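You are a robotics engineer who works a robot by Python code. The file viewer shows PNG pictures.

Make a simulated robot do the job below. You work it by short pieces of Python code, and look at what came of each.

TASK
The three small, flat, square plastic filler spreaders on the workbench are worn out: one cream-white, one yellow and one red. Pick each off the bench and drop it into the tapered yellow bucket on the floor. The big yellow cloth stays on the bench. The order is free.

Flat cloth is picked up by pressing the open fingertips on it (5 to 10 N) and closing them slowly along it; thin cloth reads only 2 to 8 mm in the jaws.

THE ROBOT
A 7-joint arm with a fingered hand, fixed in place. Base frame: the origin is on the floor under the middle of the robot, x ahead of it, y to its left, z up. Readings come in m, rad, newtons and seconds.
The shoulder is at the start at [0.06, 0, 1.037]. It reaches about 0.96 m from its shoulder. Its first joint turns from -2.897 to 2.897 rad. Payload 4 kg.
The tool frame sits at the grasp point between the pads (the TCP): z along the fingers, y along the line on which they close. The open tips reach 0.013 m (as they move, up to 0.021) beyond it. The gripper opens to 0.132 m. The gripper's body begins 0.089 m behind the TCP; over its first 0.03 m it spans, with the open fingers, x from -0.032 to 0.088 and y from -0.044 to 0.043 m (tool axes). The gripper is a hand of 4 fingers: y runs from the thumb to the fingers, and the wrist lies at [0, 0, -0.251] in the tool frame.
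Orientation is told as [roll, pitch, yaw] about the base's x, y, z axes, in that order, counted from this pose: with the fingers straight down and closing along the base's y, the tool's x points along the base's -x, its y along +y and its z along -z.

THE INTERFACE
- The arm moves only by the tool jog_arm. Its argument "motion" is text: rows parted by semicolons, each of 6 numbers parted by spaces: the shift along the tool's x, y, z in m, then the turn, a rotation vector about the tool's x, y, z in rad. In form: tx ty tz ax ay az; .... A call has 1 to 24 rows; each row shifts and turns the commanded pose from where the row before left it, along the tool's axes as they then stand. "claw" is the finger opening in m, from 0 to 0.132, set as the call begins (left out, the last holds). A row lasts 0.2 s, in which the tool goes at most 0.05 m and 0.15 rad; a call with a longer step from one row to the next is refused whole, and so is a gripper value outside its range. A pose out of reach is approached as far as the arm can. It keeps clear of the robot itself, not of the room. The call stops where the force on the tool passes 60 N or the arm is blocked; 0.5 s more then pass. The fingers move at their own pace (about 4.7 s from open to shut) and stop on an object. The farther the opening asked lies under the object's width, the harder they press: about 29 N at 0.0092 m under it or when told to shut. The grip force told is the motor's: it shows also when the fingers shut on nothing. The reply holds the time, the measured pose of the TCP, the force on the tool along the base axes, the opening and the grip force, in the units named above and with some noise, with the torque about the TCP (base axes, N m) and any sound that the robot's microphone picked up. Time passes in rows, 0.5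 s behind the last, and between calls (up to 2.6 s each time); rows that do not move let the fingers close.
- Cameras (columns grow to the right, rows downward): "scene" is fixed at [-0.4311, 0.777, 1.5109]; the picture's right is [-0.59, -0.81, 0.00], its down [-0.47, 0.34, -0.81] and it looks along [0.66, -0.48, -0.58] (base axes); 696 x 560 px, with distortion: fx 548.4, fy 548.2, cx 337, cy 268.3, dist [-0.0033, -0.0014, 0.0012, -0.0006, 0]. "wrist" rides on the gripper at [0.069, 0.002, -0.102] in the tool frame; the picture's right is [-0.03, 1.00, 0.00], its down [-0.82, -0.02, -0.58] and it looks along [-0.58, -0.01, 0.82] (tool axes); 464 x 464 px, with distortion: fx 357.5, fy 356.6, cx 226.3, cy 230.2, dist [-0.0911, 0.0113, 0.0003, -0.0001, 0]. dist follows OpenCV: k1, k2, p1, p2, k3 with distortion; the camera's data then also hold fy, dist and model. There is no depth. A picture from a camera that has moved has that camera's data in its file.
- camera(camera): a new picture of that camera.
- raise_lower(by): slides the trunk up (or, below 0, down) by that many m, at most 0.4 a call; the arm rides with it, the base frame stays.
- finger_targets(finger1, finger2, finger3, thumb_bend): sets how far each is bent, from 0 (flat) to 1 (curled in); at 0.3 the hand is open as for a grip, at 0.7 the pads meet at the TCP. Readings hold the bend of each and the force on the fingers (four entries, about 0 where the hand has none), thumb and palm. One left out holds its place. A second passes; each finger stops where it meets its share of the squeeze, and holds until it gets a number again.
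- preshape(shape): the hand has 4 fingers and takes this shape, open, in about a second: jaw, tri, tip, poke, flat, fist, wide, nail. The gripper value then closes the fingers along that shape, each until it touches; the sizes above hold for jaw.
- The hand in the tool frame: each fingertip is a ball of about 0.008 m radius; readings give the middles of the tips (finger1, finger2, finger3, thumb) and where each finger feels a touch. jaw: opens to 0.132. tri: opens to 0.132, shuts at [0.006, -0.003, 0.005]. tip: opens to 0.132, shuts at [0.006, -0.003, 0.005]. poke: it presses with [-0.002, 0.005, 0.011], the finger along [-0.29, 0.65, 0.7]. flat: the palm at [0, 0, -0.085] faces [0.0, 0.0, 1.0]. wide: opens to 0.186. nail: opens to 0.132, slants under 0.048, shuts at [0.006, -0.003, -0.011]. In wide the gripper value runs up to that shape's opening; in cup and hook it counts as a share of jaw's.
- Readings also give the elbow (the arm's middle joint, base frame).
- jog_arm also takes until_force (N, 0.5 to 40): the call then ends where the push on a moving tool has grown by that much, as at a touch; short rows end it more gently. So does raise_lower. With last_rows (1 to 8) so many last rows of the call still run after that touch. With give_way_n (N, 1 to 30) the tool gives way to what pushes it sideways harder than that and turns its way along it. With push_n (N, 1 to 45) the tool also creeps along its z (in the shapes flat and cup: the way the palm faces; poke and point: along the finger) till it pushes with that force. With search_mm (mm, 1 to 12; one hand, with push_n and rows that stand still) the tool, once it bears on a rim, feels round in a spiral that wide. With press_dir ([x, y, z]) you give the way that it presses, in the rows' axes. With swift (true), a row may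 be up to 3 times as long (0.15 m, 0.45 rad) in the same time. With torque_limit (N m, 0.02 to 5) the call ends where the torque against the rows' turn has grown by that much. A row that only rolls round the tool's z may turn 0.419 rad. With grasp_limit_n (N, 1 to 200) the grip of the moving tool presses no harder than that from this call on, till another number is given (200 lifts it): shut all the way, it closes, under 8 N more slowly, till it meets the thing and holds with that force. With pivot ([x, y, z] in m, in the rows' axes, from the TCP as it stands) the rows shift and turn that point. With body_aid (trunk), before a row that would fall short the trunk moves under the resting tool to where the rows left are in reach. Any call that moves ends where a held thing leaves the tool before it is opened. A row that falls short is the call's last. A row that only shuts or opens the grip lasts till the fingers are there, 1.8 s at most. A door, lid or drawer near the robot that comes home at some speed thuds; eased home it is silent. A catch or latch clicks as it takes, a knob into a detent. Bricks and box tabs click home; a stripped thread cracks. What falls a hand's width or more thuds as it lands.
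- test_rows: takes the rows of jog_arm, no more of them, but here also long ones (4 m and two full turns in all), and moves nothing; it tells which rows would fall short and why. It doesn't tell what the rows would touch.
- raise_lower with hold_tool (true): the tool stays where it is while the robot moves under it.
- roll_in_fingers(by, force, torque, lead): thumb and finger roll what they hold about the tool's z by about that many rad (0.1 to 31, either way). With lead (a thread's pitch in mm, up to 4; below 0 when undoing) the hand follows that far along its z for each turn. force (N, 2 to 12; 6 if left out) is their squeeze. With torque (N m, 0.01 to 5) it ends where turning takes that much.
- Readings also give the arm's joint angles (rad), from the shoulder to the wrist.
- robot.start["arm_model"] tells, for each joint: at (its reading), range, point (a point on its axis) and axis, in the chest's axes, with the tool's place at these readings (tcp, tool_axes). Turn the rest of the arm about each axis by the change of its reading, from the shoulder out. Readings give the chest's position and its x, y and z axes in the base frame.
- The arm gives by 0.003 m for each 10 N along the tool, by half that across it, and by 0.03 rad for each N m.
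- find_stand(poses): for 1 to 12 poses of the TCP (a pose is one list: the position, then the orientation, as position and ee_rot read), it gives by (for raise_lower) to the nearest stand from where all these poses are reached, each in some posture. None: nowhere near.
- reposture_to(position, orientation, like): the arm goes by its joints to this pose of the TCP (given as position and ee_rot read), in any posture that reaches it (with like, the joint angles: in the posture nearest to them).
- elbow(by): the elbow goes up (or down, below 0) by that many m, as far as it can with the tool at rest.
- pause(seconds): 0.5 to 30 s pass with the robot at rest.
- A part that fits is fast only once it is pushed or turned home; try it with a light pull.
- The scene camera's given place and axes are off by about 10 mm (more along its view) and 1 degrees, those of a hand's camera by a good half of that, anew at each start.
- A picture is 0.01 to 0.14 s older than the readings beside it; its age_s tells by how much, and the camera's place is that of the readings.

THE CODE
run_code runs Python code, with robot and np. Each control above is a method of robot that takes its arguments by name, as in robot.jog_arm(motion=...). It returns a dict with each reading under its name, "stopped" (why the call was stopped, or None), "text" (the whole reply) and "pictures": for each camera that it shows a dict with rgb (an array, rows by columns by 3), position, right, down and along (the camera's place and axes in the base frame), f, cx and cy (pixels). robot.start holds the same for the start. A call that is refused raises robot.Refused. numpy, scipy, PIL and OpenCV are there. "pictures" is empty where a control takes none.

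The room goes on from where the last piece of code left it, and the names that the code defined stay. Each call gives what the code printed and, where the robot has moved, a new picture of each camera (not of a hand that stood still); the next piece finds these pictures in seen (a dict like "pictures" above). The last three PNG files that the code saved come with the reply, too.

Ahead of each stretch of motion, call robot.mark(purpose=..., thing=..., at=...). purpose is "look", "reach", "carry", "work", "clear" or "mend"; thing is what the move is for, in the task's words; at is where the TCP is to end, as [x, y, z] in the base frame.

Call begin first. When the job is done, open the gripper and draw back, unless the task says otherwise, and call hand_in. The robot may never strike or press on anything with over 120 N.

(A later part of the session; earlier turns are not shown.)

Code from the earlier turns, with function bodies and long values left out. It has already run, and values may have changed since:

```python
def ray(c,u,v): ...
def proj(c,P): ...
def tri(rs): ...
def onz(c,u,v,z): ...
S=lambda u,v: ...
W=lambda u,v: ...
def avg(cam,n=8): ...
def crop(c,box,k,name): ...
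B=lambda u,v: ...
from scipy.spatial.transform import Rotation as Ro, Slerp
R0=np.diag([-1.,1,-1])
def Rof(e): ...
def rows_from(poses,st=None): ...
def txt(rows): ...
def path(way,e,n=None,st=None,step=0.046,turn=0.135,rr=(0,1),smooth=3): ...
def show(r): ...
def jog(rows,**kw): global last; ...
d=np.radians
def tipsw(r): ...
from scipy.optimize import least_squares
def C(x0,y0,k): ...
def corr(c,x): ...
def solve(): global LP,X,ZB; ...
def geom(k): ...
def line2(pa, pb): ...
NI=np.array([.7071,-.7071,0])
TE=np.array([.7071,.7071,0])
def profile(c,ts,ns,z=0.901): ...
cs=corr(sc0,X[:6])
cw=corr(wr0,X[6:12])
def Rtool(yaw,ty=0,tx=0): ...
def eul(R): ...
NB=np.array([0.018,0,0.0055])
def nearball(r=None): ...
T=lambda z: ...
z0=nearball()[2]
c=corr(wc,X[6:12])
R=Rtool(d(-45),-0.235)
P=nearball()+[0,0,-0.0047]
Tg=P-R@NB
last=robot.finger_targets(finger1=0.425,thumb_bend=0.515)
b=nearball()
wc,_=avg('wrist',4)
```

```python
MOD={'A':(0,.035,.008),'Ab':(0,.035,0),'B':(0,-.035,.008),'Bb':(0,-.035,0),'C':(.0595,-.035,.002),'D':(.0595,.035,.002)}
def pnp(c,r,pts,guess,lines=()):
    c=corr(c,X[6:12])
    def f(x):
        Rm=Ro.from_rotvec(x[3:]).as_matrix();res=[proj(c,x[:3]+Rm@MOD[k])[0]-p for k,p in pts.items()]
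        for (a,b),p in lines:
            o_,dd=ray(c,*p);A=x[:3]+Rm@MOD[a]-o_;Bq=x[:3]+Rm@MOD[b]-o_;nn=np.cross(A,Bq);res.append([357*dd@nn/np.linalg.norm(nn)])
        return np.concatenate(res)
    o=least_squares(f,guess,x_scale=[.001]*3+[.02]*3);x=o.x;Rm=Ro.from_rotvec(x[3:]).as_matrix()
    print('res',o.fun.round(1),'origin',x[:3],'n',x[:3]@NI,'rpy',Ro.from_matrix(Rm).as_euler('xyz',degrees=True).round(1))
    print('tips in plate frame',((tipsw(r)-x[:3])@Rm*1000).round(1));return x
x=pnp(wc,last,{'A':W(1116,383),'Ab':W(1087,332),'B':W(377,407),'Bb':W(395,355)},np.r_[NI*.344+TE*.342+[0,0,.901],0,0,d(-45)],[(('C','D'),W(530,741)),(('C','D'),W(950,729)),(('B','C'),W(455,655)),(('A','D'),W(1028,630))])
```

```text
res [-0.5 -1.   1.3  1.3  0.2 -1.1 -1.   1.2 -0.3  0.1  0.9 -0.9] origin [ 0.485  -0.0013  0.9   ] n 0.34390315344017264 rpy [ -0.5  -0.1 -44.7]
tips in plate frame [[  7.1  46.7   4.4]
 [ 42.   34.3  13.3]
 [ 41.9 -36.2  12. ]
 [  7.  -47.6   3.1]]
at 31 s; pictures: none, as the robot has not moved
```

```python
last=robot.finger_targets(finger1=0.52,thumb_bend=0.61);print(last['text'])
rg=last;wg,_=avg('wrist',4);crop(wg,(0,0,464,320),3,'a.png')
```

```text
clock: 32.4
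position: [0.4961, -0.0237, 0.9136]
ee_rot: [-0.001, -0.234, -0.779]
wrist_force: [-0.2, 0.1, 0.5]
mean force: [0.17, -0.05, 0.44]
moment: [0.05, 0.01, -0.01]
width: 0.067
grip_force: 4.9
shape: fingers
bend: [0.44, 0.49, 0.58, 0.57]
finger forces: [3.3, 1.8, 0.1, 0.0, 5.0, 0.1]
fingertips: [[0.018, 0.0492, 0.0059], [-0.0183, 0.0424, 0.0045], [-0.018, -0.0282, 0.0051], [0.0184, -0.0328, 0.0076]]
touch: [[0.019, 0.0444, 0.0065], [-0.0147, 0.0427, 0.0135], -, [0.0191, -0.0257, 0.0071]]
joint angles: [-0.232, 0.311, -0.22, 2.101, -0.185, 0.581, -0.616]
elbow: [0.2056, 0.0265, 1.3774]
trunk travel left (down, up): [-0.482, 0.108]
chest position: [-0.0004, -0.0004, 1.0353]
chest axes: [[1.0, 0.0002, -0.0001], [-0.0002, 1.0, 0.0], [0.0001, 0.0, 1.0]]
at 32 s; pictures: scene, wrist, a.png
```

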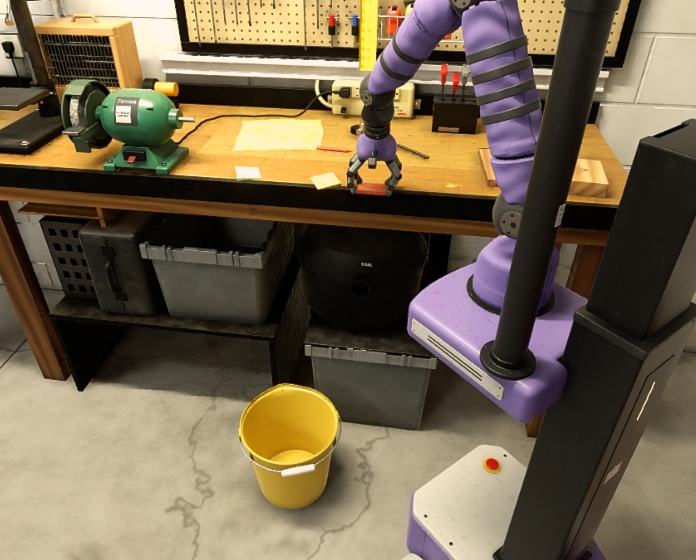

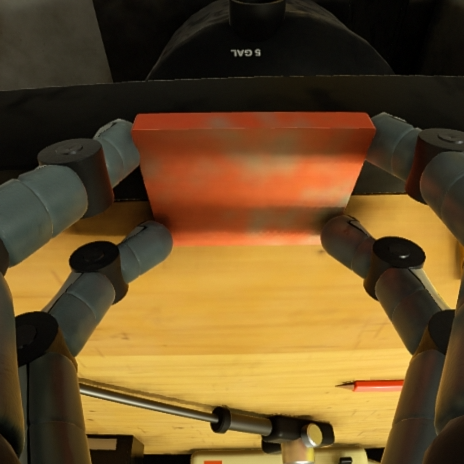

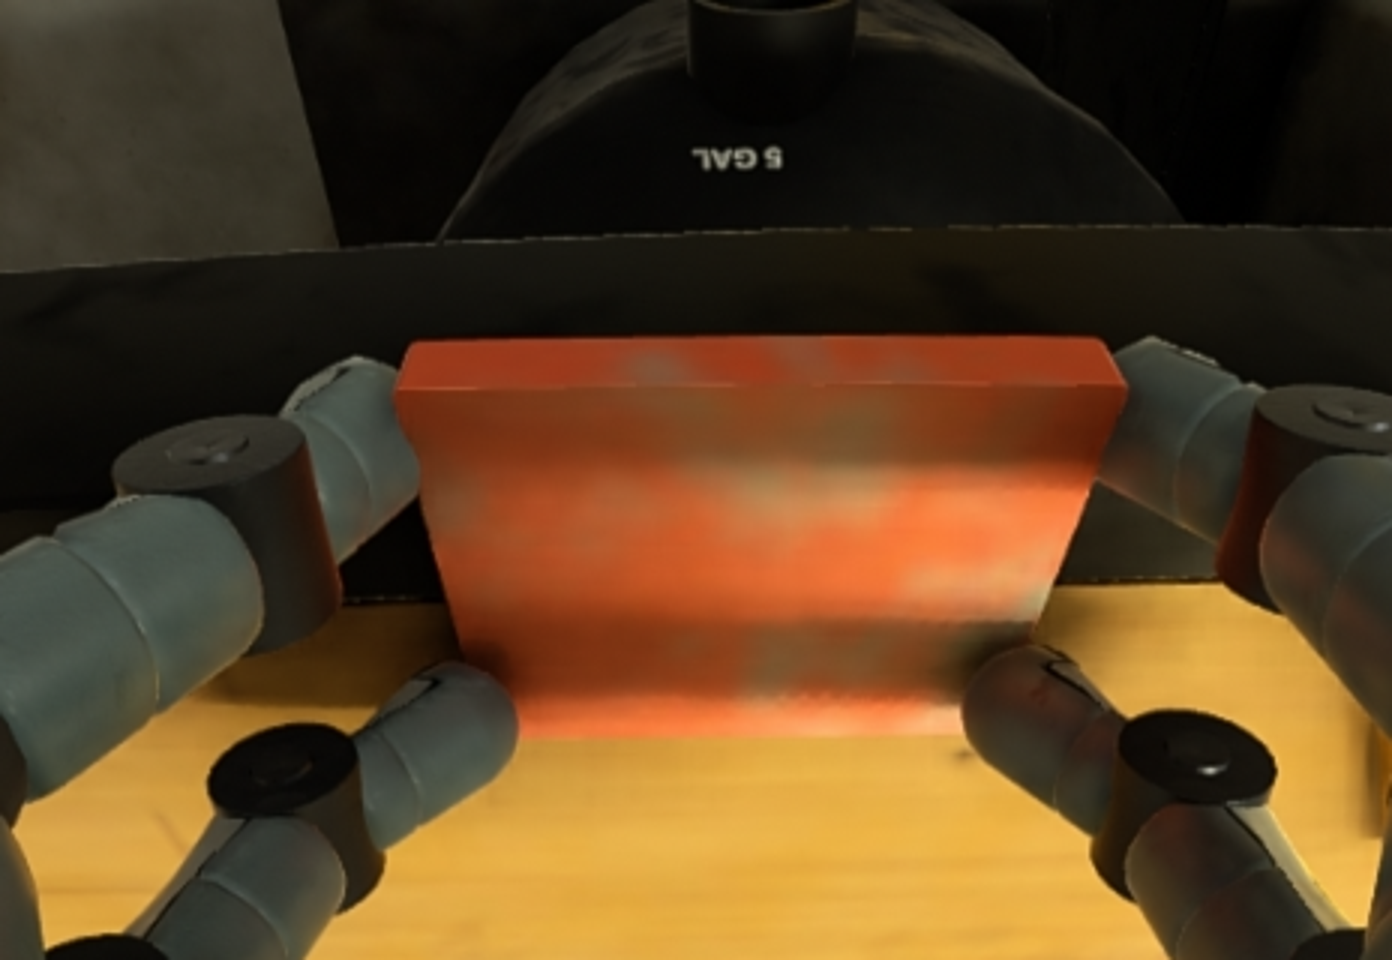

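```python
p0=np.array(last['position']);Tg=p0+NI*0.02+[0,0,0.065]
robot.mark(purpose='carry',thing='red filler spreader',at=list(Tg))
jog(path([p0+[0,0,0.03],Tg],last['ee_rot'],n=7))
wg,_=avg('wrist',4);crop(wg,(0,0,464,320),3,'a.png');sg,_=avg('scene',4);crop(sg,(320,110,430,210),8,'b.png')
```

```text
clock: 34.1
position: [0.5116, -0.038, 0.9798]
ee_rot: [-0.001, -0.234, -0.779]
wrist_force: [-0.5, 0.0, 0.4]
moment: [0.01, -0.02, 0.01]
width: 0.0669
grip_force: 4.9
shape: fingers
bend: [0.44, 0.49, 0.58, 0.57]
finger forces: [3.2, 1.9, 0.1, 0.0, 5.2, 0.1]
fingertips: [[0.018, 0.0492, 0.0059], [-0.0183, 0.0424, 0.0045], [-0.018, -0.0282, 0.0051], [0.0184, -0.0328, 0.0076]]
touch: [[0.0193, 0.0448, 0.0059], [-0.0139, 0.0433, 0.0132], -, [0.0188, -0.0263, 0.0075]]
joint angles: [-0.194, 0.232, -0.215, 1.972, -0.159, 0.78, -0.698]
elbow: [0.1803, 0.0136, 1.3871]
joints allow a turn about the tool's z of: [4.887, -2.443]
trunk travel left (down, up): [-0.482, 0.108]
chest position: [-0.0003, -0.0004, 1.0353]
chest axes: [[1.0, 0.0002, -0.0002], [-0.0002, 1.0, 0.0], [0.0002, 0.0, 1.0]]
at 34 s; pictures: scene, wrist, a.png, b.png
```

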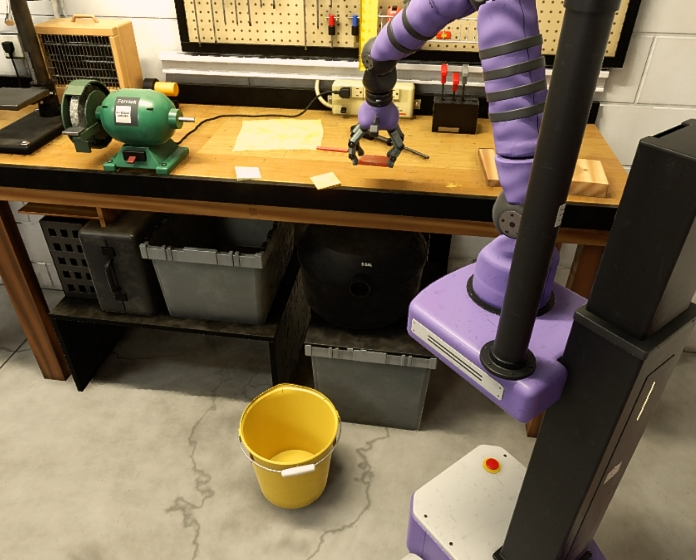

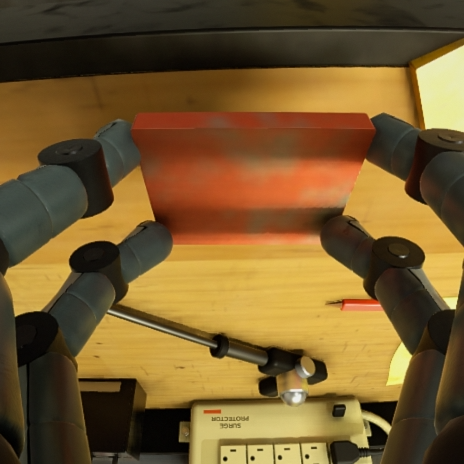

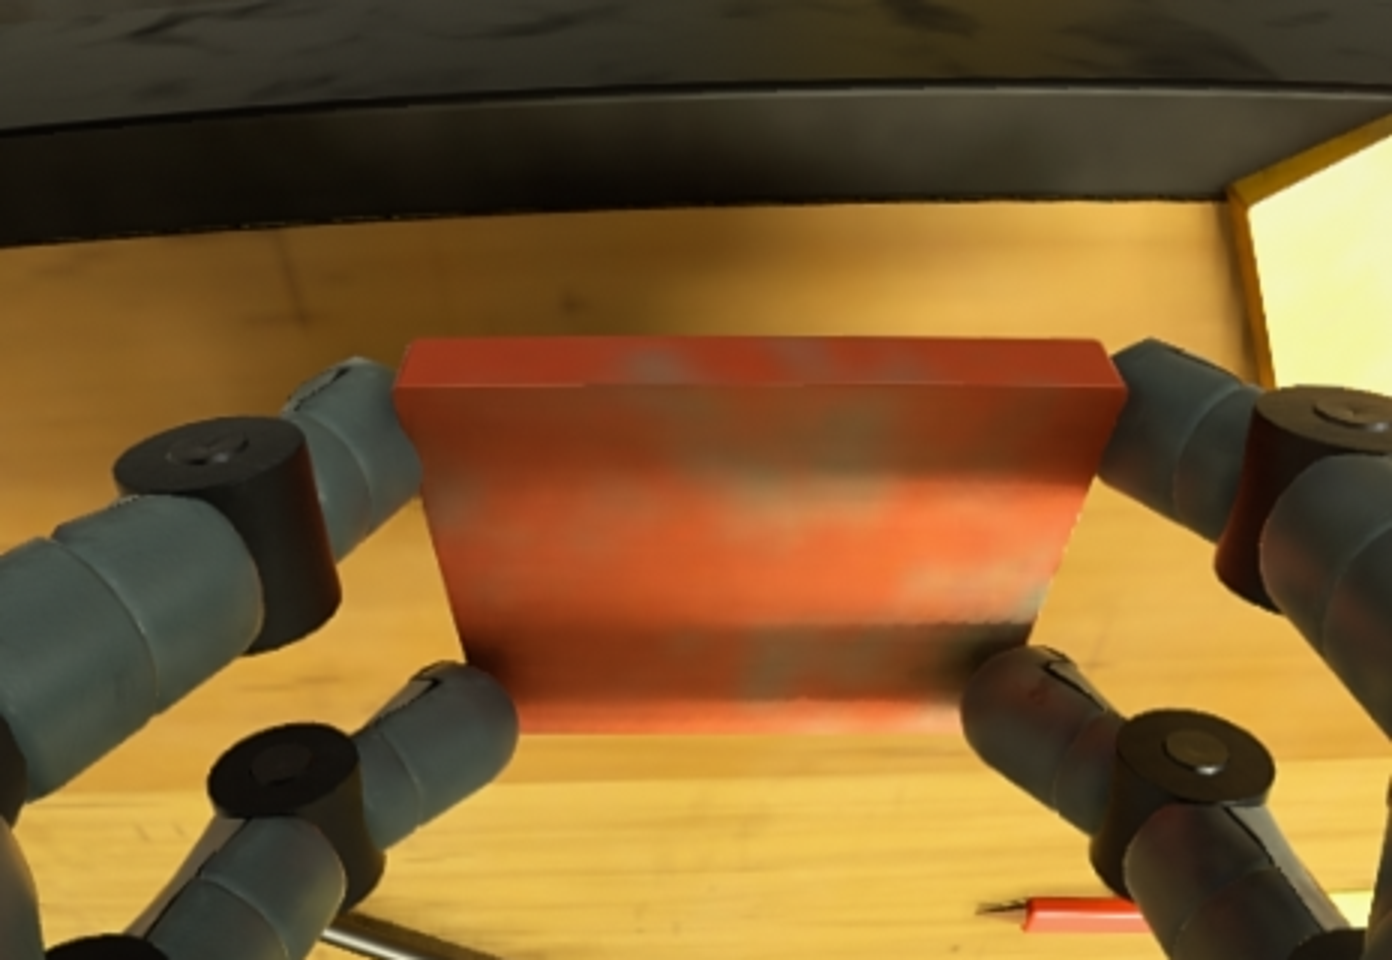

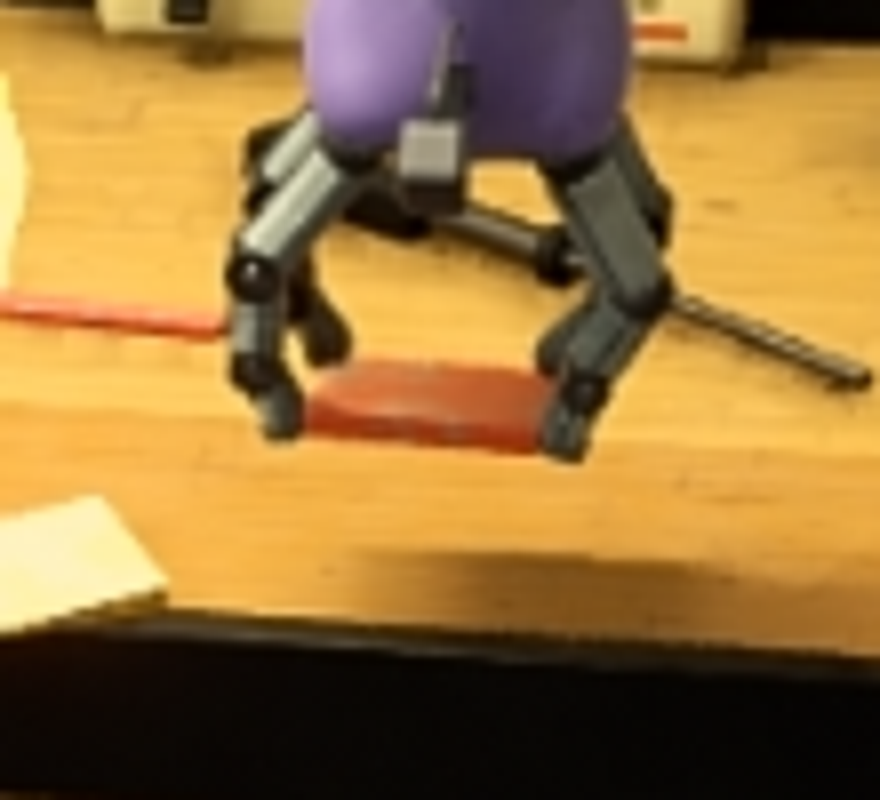

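```python
wy=wg
def circ(P):
    A=np.c_[2*P[:,:2],np.ones(len(P))];x=np.linalg.lstsq(A,(P[:,:2]**2).sum(1),rcond=None)[0];return x[:2],np.sqrt(x[2]+x[0]**2+x[1]**2)
for z in (0.24,0.26,0.28):
    print(z,circ(np.array([onz(cs,*B(*p),z) for p in [(182,400),(215,520),(330,605),(480,628),(620,595),(735,500),(772,380),(730,250),(620,175)]])),circ(np.array([onz(cw,*W(*p),z) for p in [(612,0),(601,80),(620,160),(800,258),(880,215),(935,140),(947,70),(937,0)]])))
for z in (0.33,0.30,0.28):
    rows=path([[0.475,0.255,0.99],[0.475,0.255,z]],eul(Rtool(d(-45),-0.1)),step=0.048);print(len(rows))
    print(robot.test_rows(motion=txt(rows))['text'])
```

```text
0.24 (array([0.5074, 0.2543]), np.float64(0.14195696277092695)) (array([0.493 , 0.2644]), np.float64(0.14168936247726496))
0.26 (array([0.4926, 0.2624]), np.float64(0.13969801532772372)) (array([0.4912, 0.2629]), np.float64(0.1387888777607814))
0.28 (array([0.4778, 0.2706]), np.float64(0.13743906788451934)) (array([0.4894, 0.2614]), np.float64(0.1358883930442976))
20
every row is in reach
fingertips at the last pose, as now bent (base frame): [[0.5, 0.302, 0.321], [0.519, 0.271, 0.326], [0.47, 0.222, 0.326], [0.441, 0.245, 0.32]]
21
every row is in reach
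fingertips at the last pose, as now bent (base frame): [[0.5, 0.303, 0.291], [0.52, 0.272, 0.296], [0.47, 0.223, 0.296], [0.441, 0.246, 0.29]]
21
would fall short: row 21 (row 21: joint 2 at its end (1 is at the shoulder); short by 0.016 m and 0.0 rad; the last pose is in reach with the trunk moved by -0.1 m; with body_aid the robot looks for a place from which the rows are in reach)
fingertips at the last pose, as now bent (base frame): [[0.5, 0.303, 0.271], [0.519, 0.272, 0.276], [0.47, 0.223, 0.275], [0.441, 0.246, 0.27]]
at 34 s; pictures: scene, wrist
```

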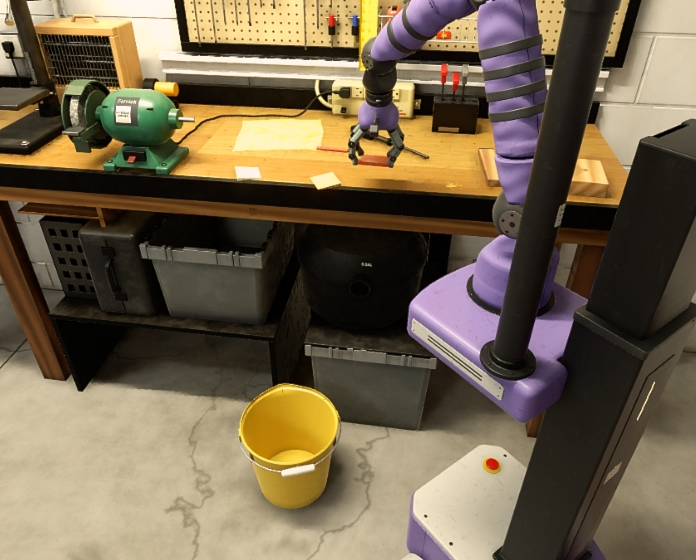

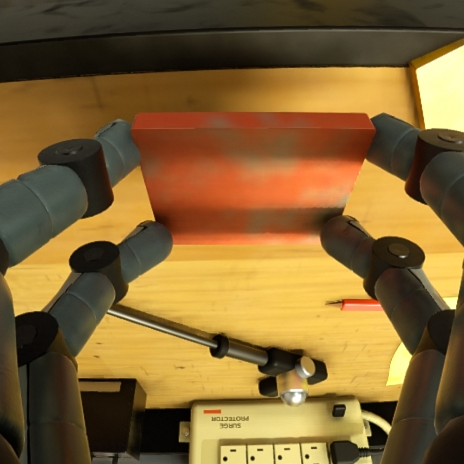

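```python
Tg=[0.475,0.255,0.31]
robot.mark(purpose='carry',thing='red filler spreader',at=Tg)
jog(path([[0.475,0.255,0.99],Tg],eul(Rtool(d(-45),-0.1)),step=0.047));
```

```text
clock: 38.8
position: [0.4789, 0.2538, 0.3072]
ee_rot: [-0.002, -0.099, -0.792]
wrist_force: [-0.4, -0.4, -1.1]
moment: [-0.03, 0.02, 0.0]
width: 0.0669
grip_force: 5.1
shape: fingers
bend: [0.44, 0.49, 0.58, 0.57]
finger forces: [3.2, 1.8, 0.0, 0.1, 5.2, 0.0]
fingertips: [[0.018, 0.0492, 0.0059], [-0.0183, 0.0424, 0.0045], [-0.018, -0.0282, 0.0051], [0.0184, -0.0328, 0.0076]]
touch: [[0.0185, 0.0443, 0.006], [-0.0138, 0.0429, 0.014], -, [0.0186, -0.0252, 0.0069]]
joint angles: [-0.6, 2.007, -0.01, 0.726, -0.227, 0.401, 0.037]
elbow: [0.3223, 0.1801, 0.848]
joints allow a turn about the tool's z of: [2.793, -3.491]
trunk travel left (down, up): [-0.482, 0.108]
chest position: [0.0, -0.0005, 1.0373]
chest axes: [[1.0, -0.0001, -0.0002], [0.0001, 1.0, -0.0001], [0.0002, 0.0001, 1.0]]
at 39 s; pictures: scene, wrist
```

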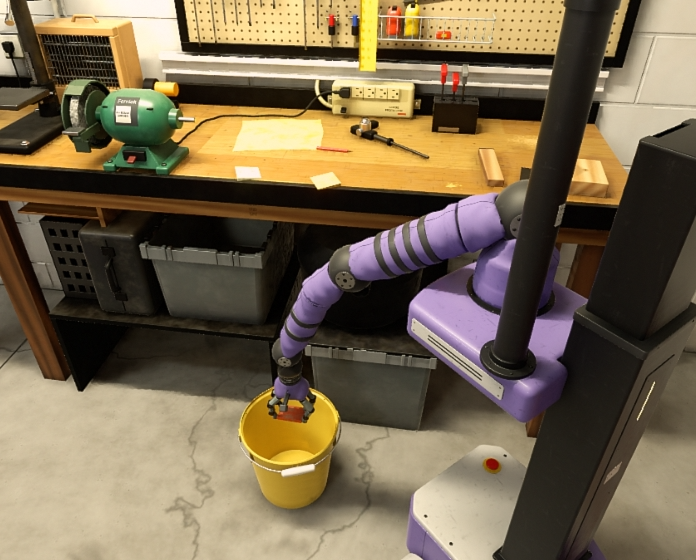

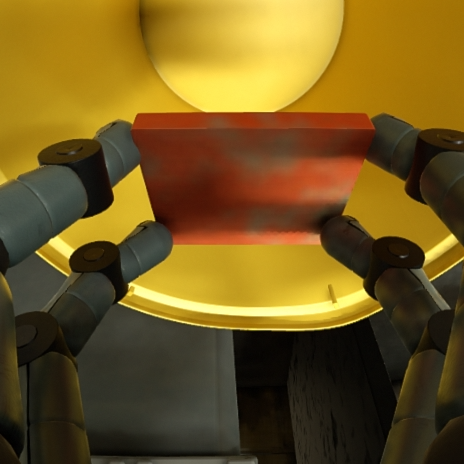

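```python
robot.mark(purpose='clear',thing='red filler spreader',at=list(last['position']))
last=robot.preshape(shape='jaw');print(last['text'])
```

```text
clock: 39.7
position: [0.479, 0.2537, 0.3075]
ee_rot: [0.0, -0.099, -0.792]
wrist_force: [0.6, 0.2, 0.4]
moment: [-0.04, 0.02, 0.01]
width: 0.1237
grip_force: 0.1
shape: jaw
bend: [0.3, 0.31, 0.31, 0.33]
finger forces: [0.2, 0.0, 0.1, 0.1, 0.1, 0.0]
fingertips: [[0.0177, 0.0733, 0.0052], [-0.0185, 0.0732, 0.0056], [-0.0186, -0.0724, 0.0045], [0.018, -0.0733, 0.0053]]
joint angles: [-0.602, 2.005, -0.012, 0.731, -0.227, 0.396, 0.038]
elbow: [0.3232, 0.1805, 0.8478]
trunk travel left (down, up): [-0.482, 0.108]
chest position: [0.0, -0.0005, 1.0373]
chest axes: [[1.0, -0.0002, -0.0002], [0.0002, 1.0, -0.0001], [0.0002, 0.0001, 1.0]]
heard: thud
at 40 s; pictures: scene, wrist
```

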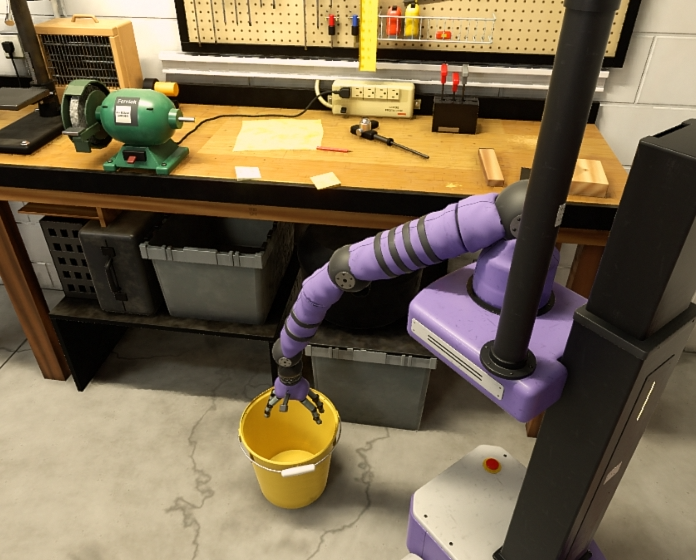

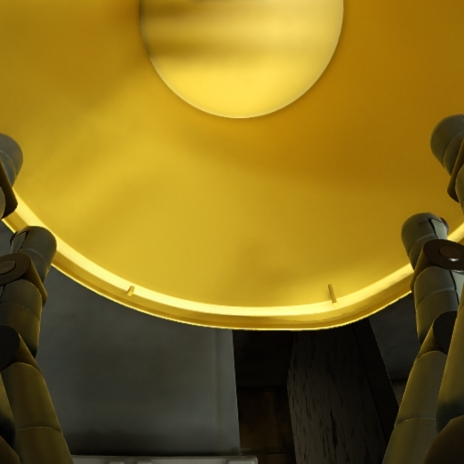

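```python
c=corr(wy,X[6:12]);P=onz(c,*W(1249,210),0.909);print('A',P@TE,P@NI, 'edge',onz(c,*W(1100,80),0.901)@NI)
for k in 'yw':print(k,[(round(LP[k+c]@TE,4),round(LP[k+c]@NI,4)) for c in 'ABCD'])
print('grinder',[(onz(cw,*W(*p),.91)@TE,onz(cw,*W(*p),.91)@NI) for p in [(1030,1090),(822,1205)]])
UP=np.array([0,0,1.])
def RT(tau,slope,sgn=1,psi=0):
    z=NI*np.sin(tau)-UP*np.cos(tau);x=-TE*sgn;y=np.cross(z,x);R=np.array([x,y,z]).T
    U,_,V=np.linalg.svd(R);R=U@V
    return Ro.from_rotvec(UP*psi).as_matrix()@Ro.from_rotvec(NI*slope).as_matrix()@R
Ry_=RT(d(55),-0.089);print(Ry_,eul(Ry_))
UB=np.array([0,-0.012,0.005])
def Tup(t,n_,z,R): return TE*t+NI*n_+UP*z-R@UB
Tpre=Tup(0.462,0.375,0.945,Ry_);print(Tpre)
rows=path([[0.475,0.255,0.96],Tpre],eul(Ry_),step=0.048,turn=0.145,rr=(0.1,0.97));print(len(rows))
print(robot.test_rows(motion=txt(rows))['text'])
Ry2=RT(d(55),-0.089,-1)
print(robot.test_rows(motion=txt(path([[0.475,0.255,0.96],Tpre],eul(Ry2),step=0.048,turn=0.145,rr=(0.1,0.97))))['text'])
AM=robot.start['arm_model']
def fk(q):
    T=np.eye(4);pts=[]
    for i in range(7):
        a=np.array(AM['axis'][i]);p=np.array(AM['point'][i]);pts.append((T@np.r_[p,1])[:3])
        Rr=Ro.from_rotvec(a/np.linalg.norm(a)*(q[i]-AM['at'][i])).as_matrix();M=np.eye(4);M[:3,:3]=Rr;M[:3,3]=p-Rr@p;T=T@M
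    off=np.array([0,0,1.0353])
    return (T@np.r_[AM['tcp'],1])[:3]+off,T[:3,:3]@R0,np.array(pts)+off
def simq(rows,st=None,every=3):
    st=st or last;q=np.array(st['joint angles']);p=np.array(st['position']);R=Rof(st['ee_rot'])
    for i,r in enumerate(rows):
        p=p+R@r[:3];R=R@Ro.from_rotvec(r[3:]).as_matrix();q0=q.copy()
        q=least_squares(lambda q:np.r_[(fk(q)[0]-p)*100,Ro.from_matrix(fk(q)[1].T@R).as_rotvec()*30,(q-q0)*.3],q).x
        if i%every==0 or i==len(rows)-1:print(i,q.round(2),'n of elbow, wrist, tcp',(fk(q)[2][[3,5]]@NI).round(2),round(p@NI,3),round(p[2],3))
simq(rows)
```

```text
A 0.41999591735733915 0.37706418055319196 edge 0.36169966213723714
y [(np.float64(0.42), np.float64(0.3754)), (np.float64(0.4523), np.float64(0.4377)), (np.float64(0.5054), np.float64(0.4103)), (np.float64(0.4731), np.float64(0.3477))]
w [(np.float64(0.6829), np.float64(0.3674)), (np.float64(0.7081), np.float64(0.4294)), (np.float64(0.6533), np.float64(0.4534)), (np.float64(0.6265), np.float64(0.3893))]
grinder [(np.float64(0.8613273196014972), np.float64(0.36896823902835973)), (np.float64(0.8658827883521627), np.float64(0.511418471448978))]
[[-0.7043 -0.4571  0.5432]
 [-0.7043  0.3541 -0.6153]
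 [ 0.0889 -0.8159 -0.5713]] [-0.9599  0.089   0.7854]
[0.5836 0.0688 0.9381]
19
every row is in reach
fingertips at the last pose, as now bent (base frame): [[0.536, 0.081, 0.878], [0.563, 0.106, 0.875], [0.629, 0.055, 0.995], [0.604, 0.029, 1.0]]
every row is in reach
fingertips at the last pose, as now bent (base frame): [[0.629, 0.054, 0.996], [0.604, 0.028, 0.997], [0.537, 0.081, 0.879], [0.561, 0.107, 0.874]]
0 [-0.61  1.93 -0.02  0.86 -0.23  0.35  0.05] n of elbow, wrist, tcp [0.1  0.13] 0.159 0.326
3 [-0.69  1.55 -0.08  1.31 -0.27  0.34  0.03] n of elbow, wrist, tcp [0.08 0.12] 0.158 0.452
6 [-0.8   1.25 -0.12  1.52 -0.39  0.58 -0.12] n of elbow, wrist, tcp [0.04 0.08] 0.158 0.59
9 [-0.89  0.99 -0.14  1.63 -0.52  0.84 -0.32] n of elbow, wrist, tcp [0.01 0.04] 0.161 0.727
12 [-0.94  0.75 -0.16  1.7  -0.67  1.07 -0.6 ] n of elbow, wrist, tcp [0.   0.02] 0.178 0.863
15 [-0.89  0.57 -0.23  1.86 -0.93  1.04 -0.88] n of elbow, wrist, tcp [0.03 0.08] 0.269 0.946
18 [-0.78  0.58 -0.33  1.97 -1.21  0.83 -0.92] n of elbow, wrist, tcp [0.06 0.16] 0.364 0.938
at 40 s; pictures: scene, wrist
```

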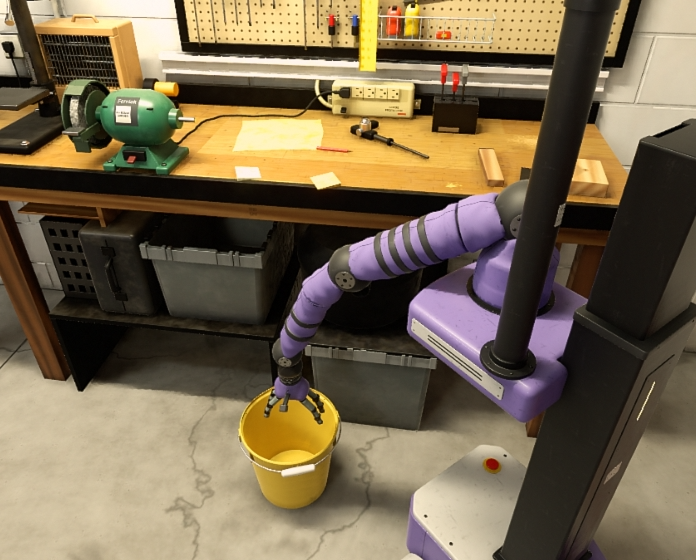

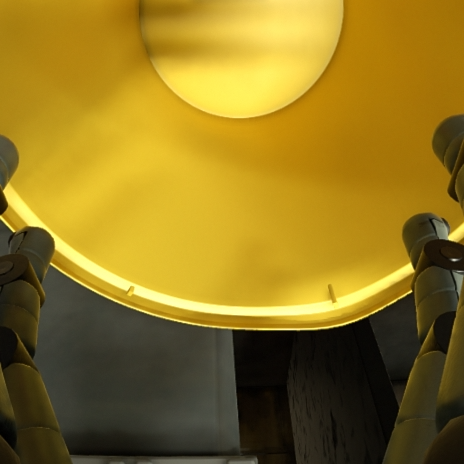

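```python
Tpre=Tup(0.462,0.382,0.938,Ry_)
robot.mark(purpose='reach',thing='yellow filler spreader',at=list(Tpre))
last=robot.finger_targets(finger3=0.68,thumb_bend=0.68);show(last)
ry1=jog(path([[0.475,0.255,0.96],Tpre],eul(Ry_),step=0.048,turn=0.145,rr=(0.1,0.97)))
wy1,_=avg('wrist',6);crop(wy1,(0,0,464,464),3,'a.png')
```

```text
stopped None
clock 41.2
position [0.479, 0.2537, 0.3075]
ee_rot [0.0, -0.099, -0.792]
wrist_force [0.0, 0.7, 1.0]
width 0.1035
grip_force 0.1
bend [0.3, 0.3, 0.42, 0.33]
finger forces [0.1, 0.0, 0.1, 0.1, 0.0, 0.0]
fingertips [[0.0177, 0.0733, 0.0052], [-0.0185, 0.0732, 0.0056], [-0.018, -0.0526, 0.0111], [0.0181, -0.0439, 0.0138]]
joint angles [-0.602, 2.005, -0.012, 0.731, -0.227, 0.396, 0.038]
clock: 45.5
position: [0.5857, 0.0654, 0.9302]
ee_rot: [-0.963, 0.09, 0.786]
wrist_force: [1.3, 0.4, 0.4]
moment: [0.01, 0.03, 0.04]
width: 0.0703
grip_force: 0.0
shape: fingers
bend: [0.3, 0.3, 0.68, 0.68]
finger forces: [0.1, 0.0, 0.1, 0.1, 0.0, 0.0]
fingertips: [[0.0177, 0.0733, 0.0052], [-0.0185, 0.0732, 0.0056], [-0.0172, -0.0108, 0.0058], [0.0172, -0.0112, 0.0055]]
joint angles: [-0.764, 0.592, -0.316, 1.979, -1.236, 0.819, -0.888]
elbow: [0.2373, 0.1556, 1.3262]
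joints allow a turn about the tool's z of: [5.934, -2.094]
trunk travel left (down, up): [-0.482, 0.108]
chest position: [-0.0001, -0.0005, 1.0373]
chest axes: [[1.0, -0.0001, -0.0001], [0.0001, 1.0, -0.0001], [0.0001, 0.0001, 1.0]]
at 45 s; pictures: scene, wrist, a.png
```

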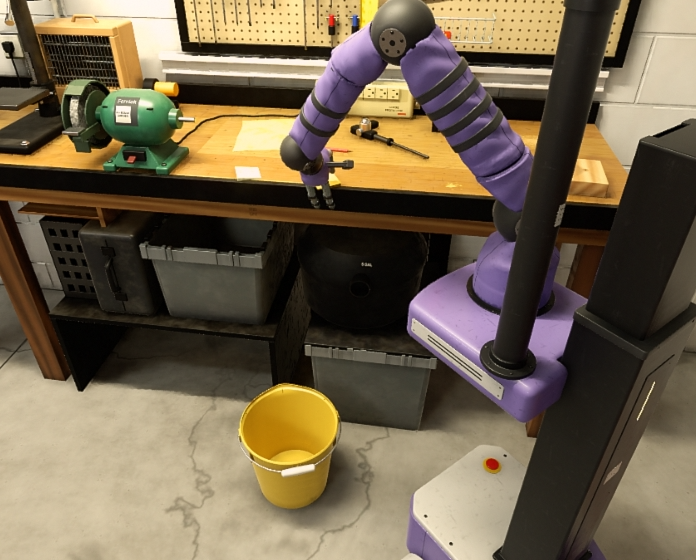

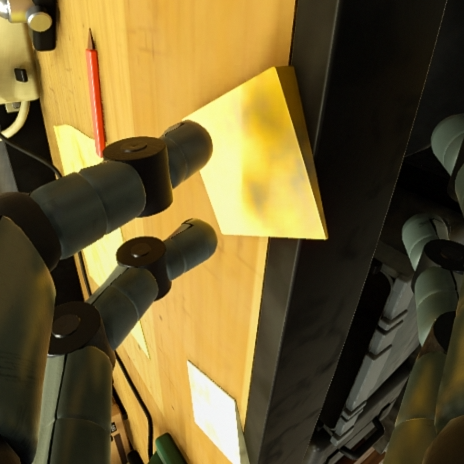

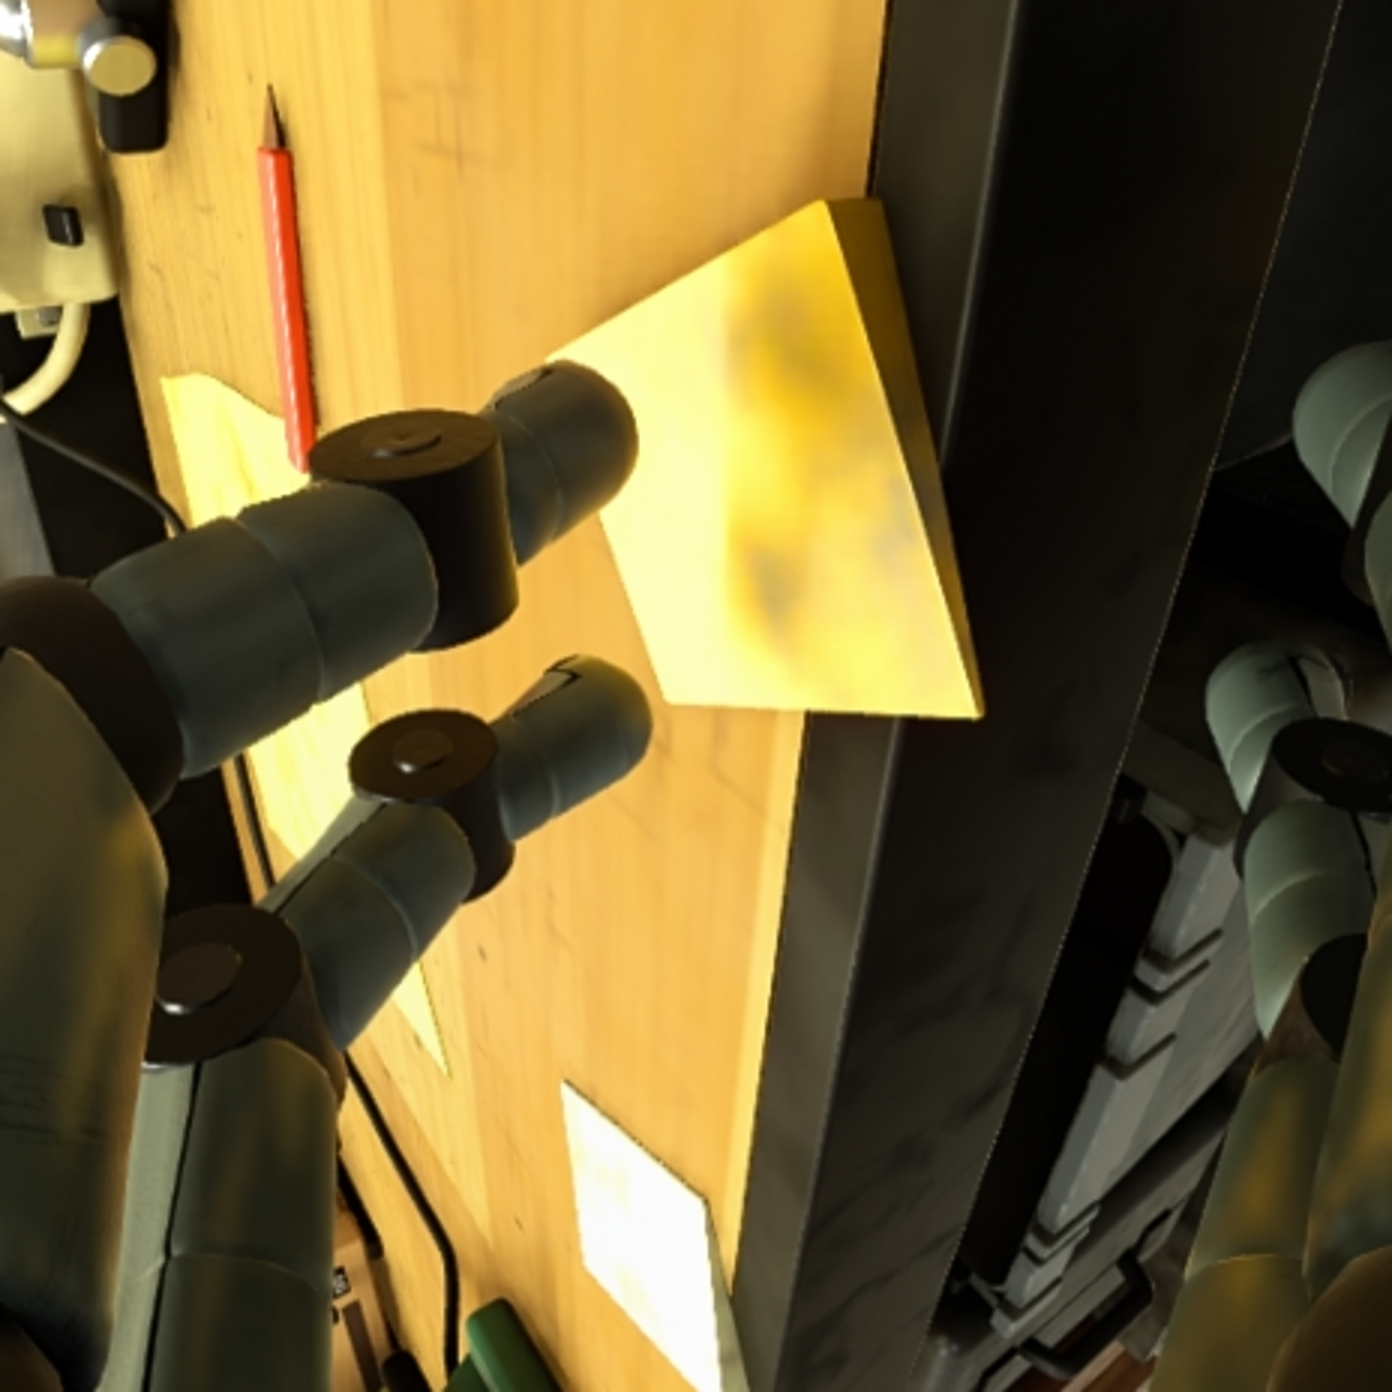

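```python
x=pnp(wy1,ry1,{'A':W(822,200),'Ab':W(879,199),'B':W(544,358),'C':W(666,702),'D':W(977,717)},np.r_[0.597,0.02,.901,0,0,d(72)])
c=corr(wy1,X[6:12])
for nm,p,z in [('A',(822,200),.909),('Ab',(879,199),.901),('B',(544,358),.909),('C',(666,702),.9025),('D',(977,717),.9025),('edge',(1000,150),.901),('edge',(885,800),.901),('wood',(875,130),.901),('wC',(561,1081),.9025),('wD',(703,1199),.9025),('wB',(584,1264),.909)]:
    P=onz(c,*W(*p),z);print(nm,round(P@TE,4),round(P@NI,4))
def tn(r=None):
    P=tipsw(r or last);print('tips t,n,z\n',np.c_[P@TE,P@NI,P[:,2]])
tn()
```

```text
res [ 0.6  0.3 -0.4 -0.7 -0.   0.5 -0.  -0.4 -0.2  0.2] origin [0.5955 0.0181 0.9013] n 0.40826641120028045 rpy [-0.2  1.3 72.4]
tips in plate frame [[ 39.4  67.9 -31.2]
 [ 71.3  51.  -34. ]
 [ 52.    5.7  34.1]
 [ 21.6  21.4  37.1]]
A 0.4179 0.3775
Ab 0.418 0.3771
B 0.4501 0.44
C 0.5026 0.4114
D 0.47 0.3493
edge 0.4112 0.3615
edge 0.4912 0.3618
wood 0.4111 0.3789
wC 0.652 0.4543
wD 0.6223 0.3898
wB 0.7087 0.4324
tips t,n,z
 [[0.4371 0.3303 0.8689]
 [0.4731 0.3307 0.8655]
 [0.478  0.3788 0.9342]
 [0.4438 0.3788 0.9378]]
at 45 s; pictures: none, as the robot has not moved
```

```python
UB=np.array([0,-0.011,0.0056])
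robot.mark(purpose='reach',thing='yellow filler spreader',at=list(Tup(0.460,0.396,0.914,Ry_)))
DN=Ry_.T@[0,0,-1.]
rows=path([Tup(0.460,0.396,0.920,Ry_)],eul(Ry_),n=3)+[np.r_[DN*0.002,0,0,0]]*5
jog(rows,until_force=2.5);tn()
```

```text
clock: 47.9
position: [0.5977, 0.0531, 0.9054]
ee_rot: [-0.962, 0.089, 0.789]
wrist_force: [0.1, 0.2, 2.4]
moment: [0.0, -0.05, -0.03]
width: 0.0707
grip_force: 0.6
shape: fingers
bend: [0.3, 0.3, 0.68, 0.68]
finger forces: [0.0, 0.0, 0.5, 0.0, 1.4, 0.1]
fingertips: [[0.0177, 0.0733, 0.0052], [-0.0185, 0.0732, 0.0056], [-0.0183, -0.0125, 0.0044], [0.0177, -0.0126, 0.0047]]
touch: [-, -, [-0.0186, -0.0057, 0.0102], [0.0178, -0.0059, 0.0081]]
joint angles: [-0.761, 0.661, -0.358, 1.969, -1.274, 0.754, -0.834]
elbow: [0.257, 0.1667, 1.3047]
joints allow a turn about the tool's z of: [5.76, -2.094]
trunk travel left (down, up): [-0.482, 0.108]
chest position: [0.0, -0.0001, 1.0367]
chest axes: [[1.0, -0.0002, 0.0], [0.0002, 1.0, -0.0001], [0.0, 0.0001, 1.0]]
tips t,n,z
 [[0.4368 0.3475 0.8441]
 [0.4729 0.3478 0.8408]
 [0.4791 0.3958 0.9115]
 [0.4433 0.3962 0.9146]]
at 48 s; pictures: scene, wrist
```

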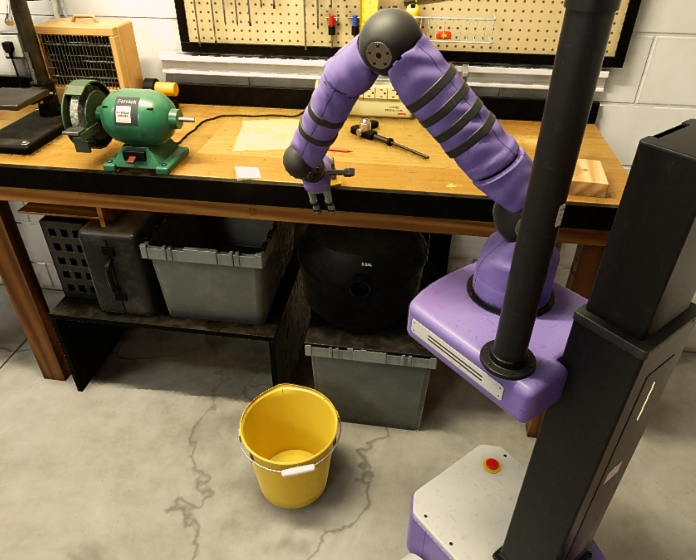

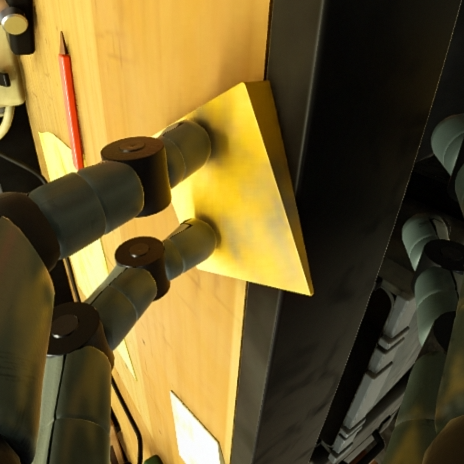

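```python
Tg=np.array(last['position'])-NI*0.030
robot.mark(purpose='work',thing='yellow filler spreader',at=list(Tg))
ry2=jog(path([Tg],last['ee_rot'],n=6),push_n=3,press_dir=[float(v) for v in DN]);tn()
wy2,_=avg('wrist',4);crop(wy2,(80,0,464,400),3,'a.png')
```

```text
clock: 48.8
position: [0.5955, 0.0536, 0.9069]
ee_rot: [-0.962, 0.089, 0.789]
wrist_force: [-0.3, -0.6, 1.2]
moment: [-0.04, 0.02, 0.0]
width: 0.0696
grip_force: 0.6
shape: fingers
bend: [0.3, 0.3, 0.68, 0.67]
finger forces: [0.1, 0.0, 0.6, 0.1, 1.2, 0.0]
fingertips: [[0.0177, 0.0733, 0.0052], [-0.0185, 0.0732, 0.0056], [-0.0183, -0.0107, 0.005], [0.0166, -0.0098, 0.0036]]
touch: [-, -, [-0.0178, -0.0058, 0.0105], [0.0172, -0.0051, 0.0077]]
joint angles: [-0.763, 0.66, -0.356, 1.97, -1.272, 0.757, -0.834]
elbow: [0.2535, 0.1659, 1.3062]
joints allow a turn about the tool's z of: [5.76, -2.094]
trunk travel left (down, up): [-0.482, 0.108]
chest position: [0.0, -0.0001, 1.0367]
chest axes: [[1.0, -0.0002, 0.0], [0.0002, 1.0, -0.0001], [0.0, 0.0001, 1.0]]
stopped in row 2: the held thing left the tool; the commanded pose is now the measured one
tips t,n,z
 [[0.4356 0.3456 0.8456]
 [0.4716 0.3459 0.8423]
 [0.4778 0.3933 0.9112]
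 [0.443  0.3918 0.9143]]
at 49 s; pictures: scene, wrist, a.png
```

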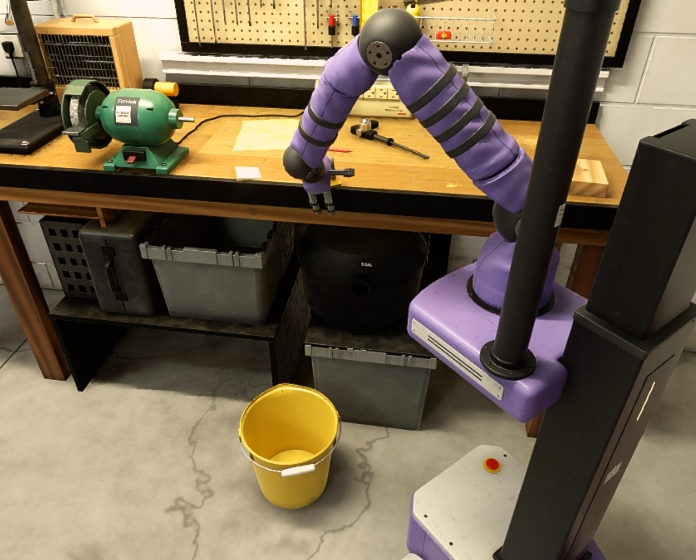

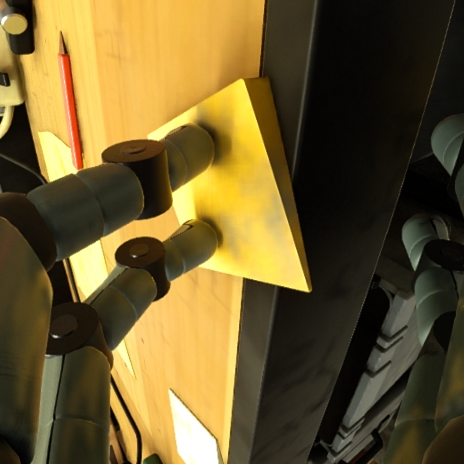

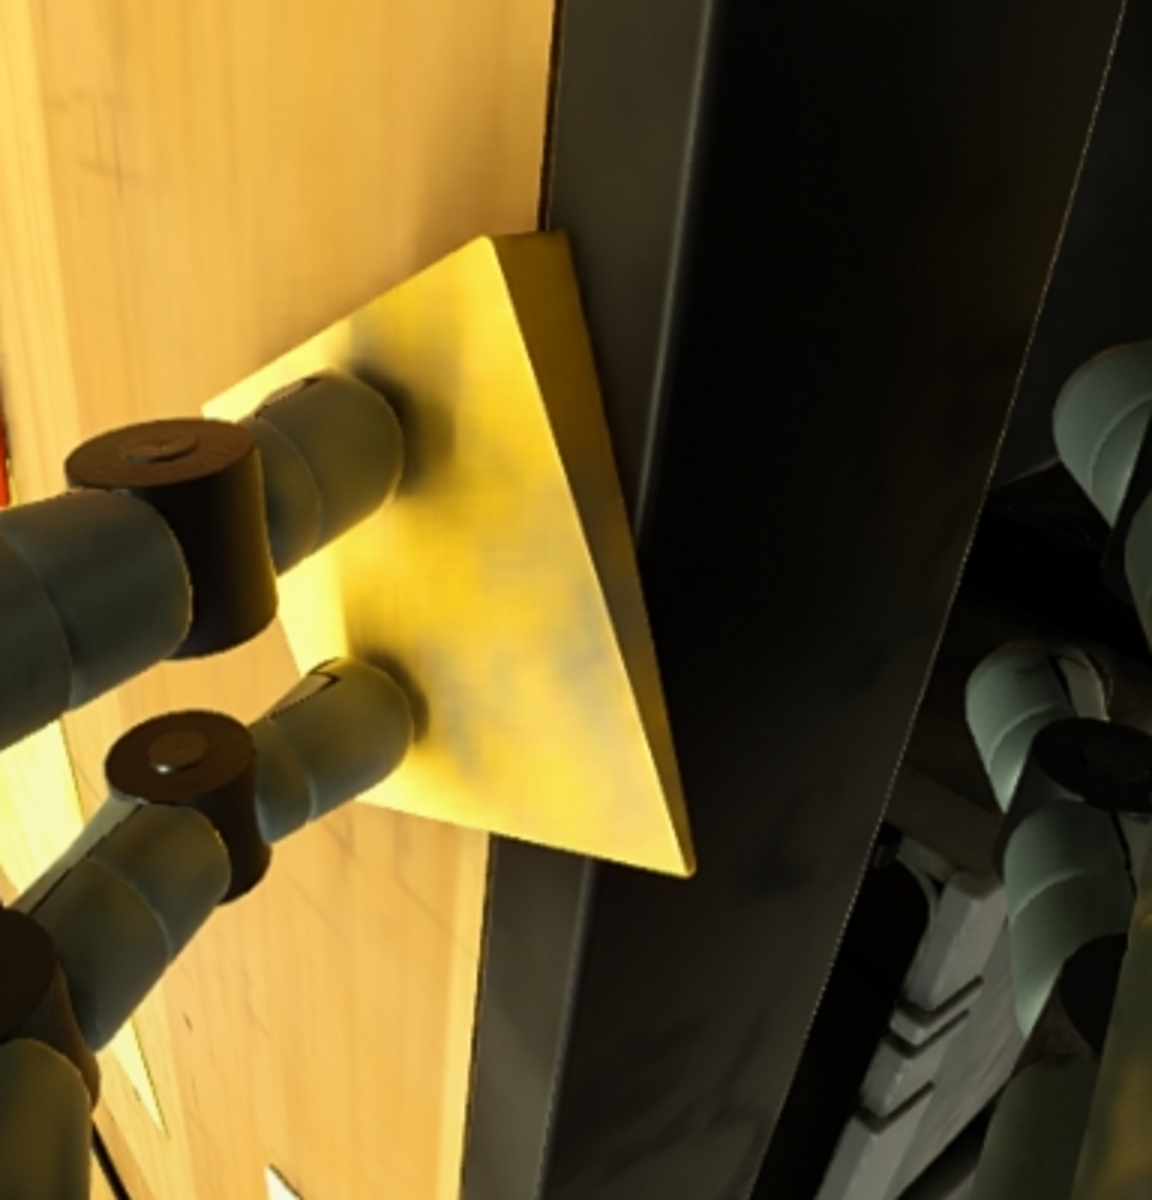

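```python
def upn(): return (tipsw(last)[2:]@NI).mean()
Tg=np.array(last['position'])-NI*(upn()-0.3655)
ry2=jog(path([Tg],last['ee_rot'],n=5),push_n=3,press_dir=[float(v) for v in DN]);tn()
wy2,_=avg('wrist',4);crop(wy2,(80,0,464,400),3,'a.png')
```

```text
clock: 50.0
position: [0.5893, 0.0609, 0.9053]
ee_rot: [-0.962, 0.088, 0.787]
wrist_force: [-0.2, 0.6, 0.0]
moment: [0.01, 0.02, 0.01]
width: 0.0708
grip_force: 1.1
shape: fingers
bend: [0.3, 0.3, 0.67, 0.66]
finger forces: [0.1, 0.0, 0.3, 0.0, 0.4, 0.1]
fingertips: [[0.0177, 0.0733, 0.0052], [-0.0185, 0.0732, 0.0056], [-0.018, -0.0119, 0.0049], [0.0156, -0.0107, 0.0043]]
touch: [-, -, [-0.0179, -0.0058, 0.0102], -]
joint angles: [-0.778, 0.654, -0.347, 1.979, -1.264, 0.773, -0.824]
elbow: [0.248, 0.1692, 1.3057]
joints allow a turn about the tool's z of: [5.76, -2.094]
trunk travel left (down, up): [-0.482, 0.108]
chest position: [-0.0001, -0.0, 1.0366]
chest axes: [[1.0, -0.0002, 0.0001], [0.0002, 1.0, -0.0002], [-0.0001, 0.0002, 1.0]]
stopped in row 4: the held thing left the tool; the commanded pose is now the measured one
tips t,n,z
 [[0.4365 0.336  0.844 ]
 [0.4726 0.3363 0.8407]
 [0.4783 0.3844 0.9107]
 [0.4448 0.3833 0.913 ]]
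at 50 s; pictures: scene, wrist, a.png
```

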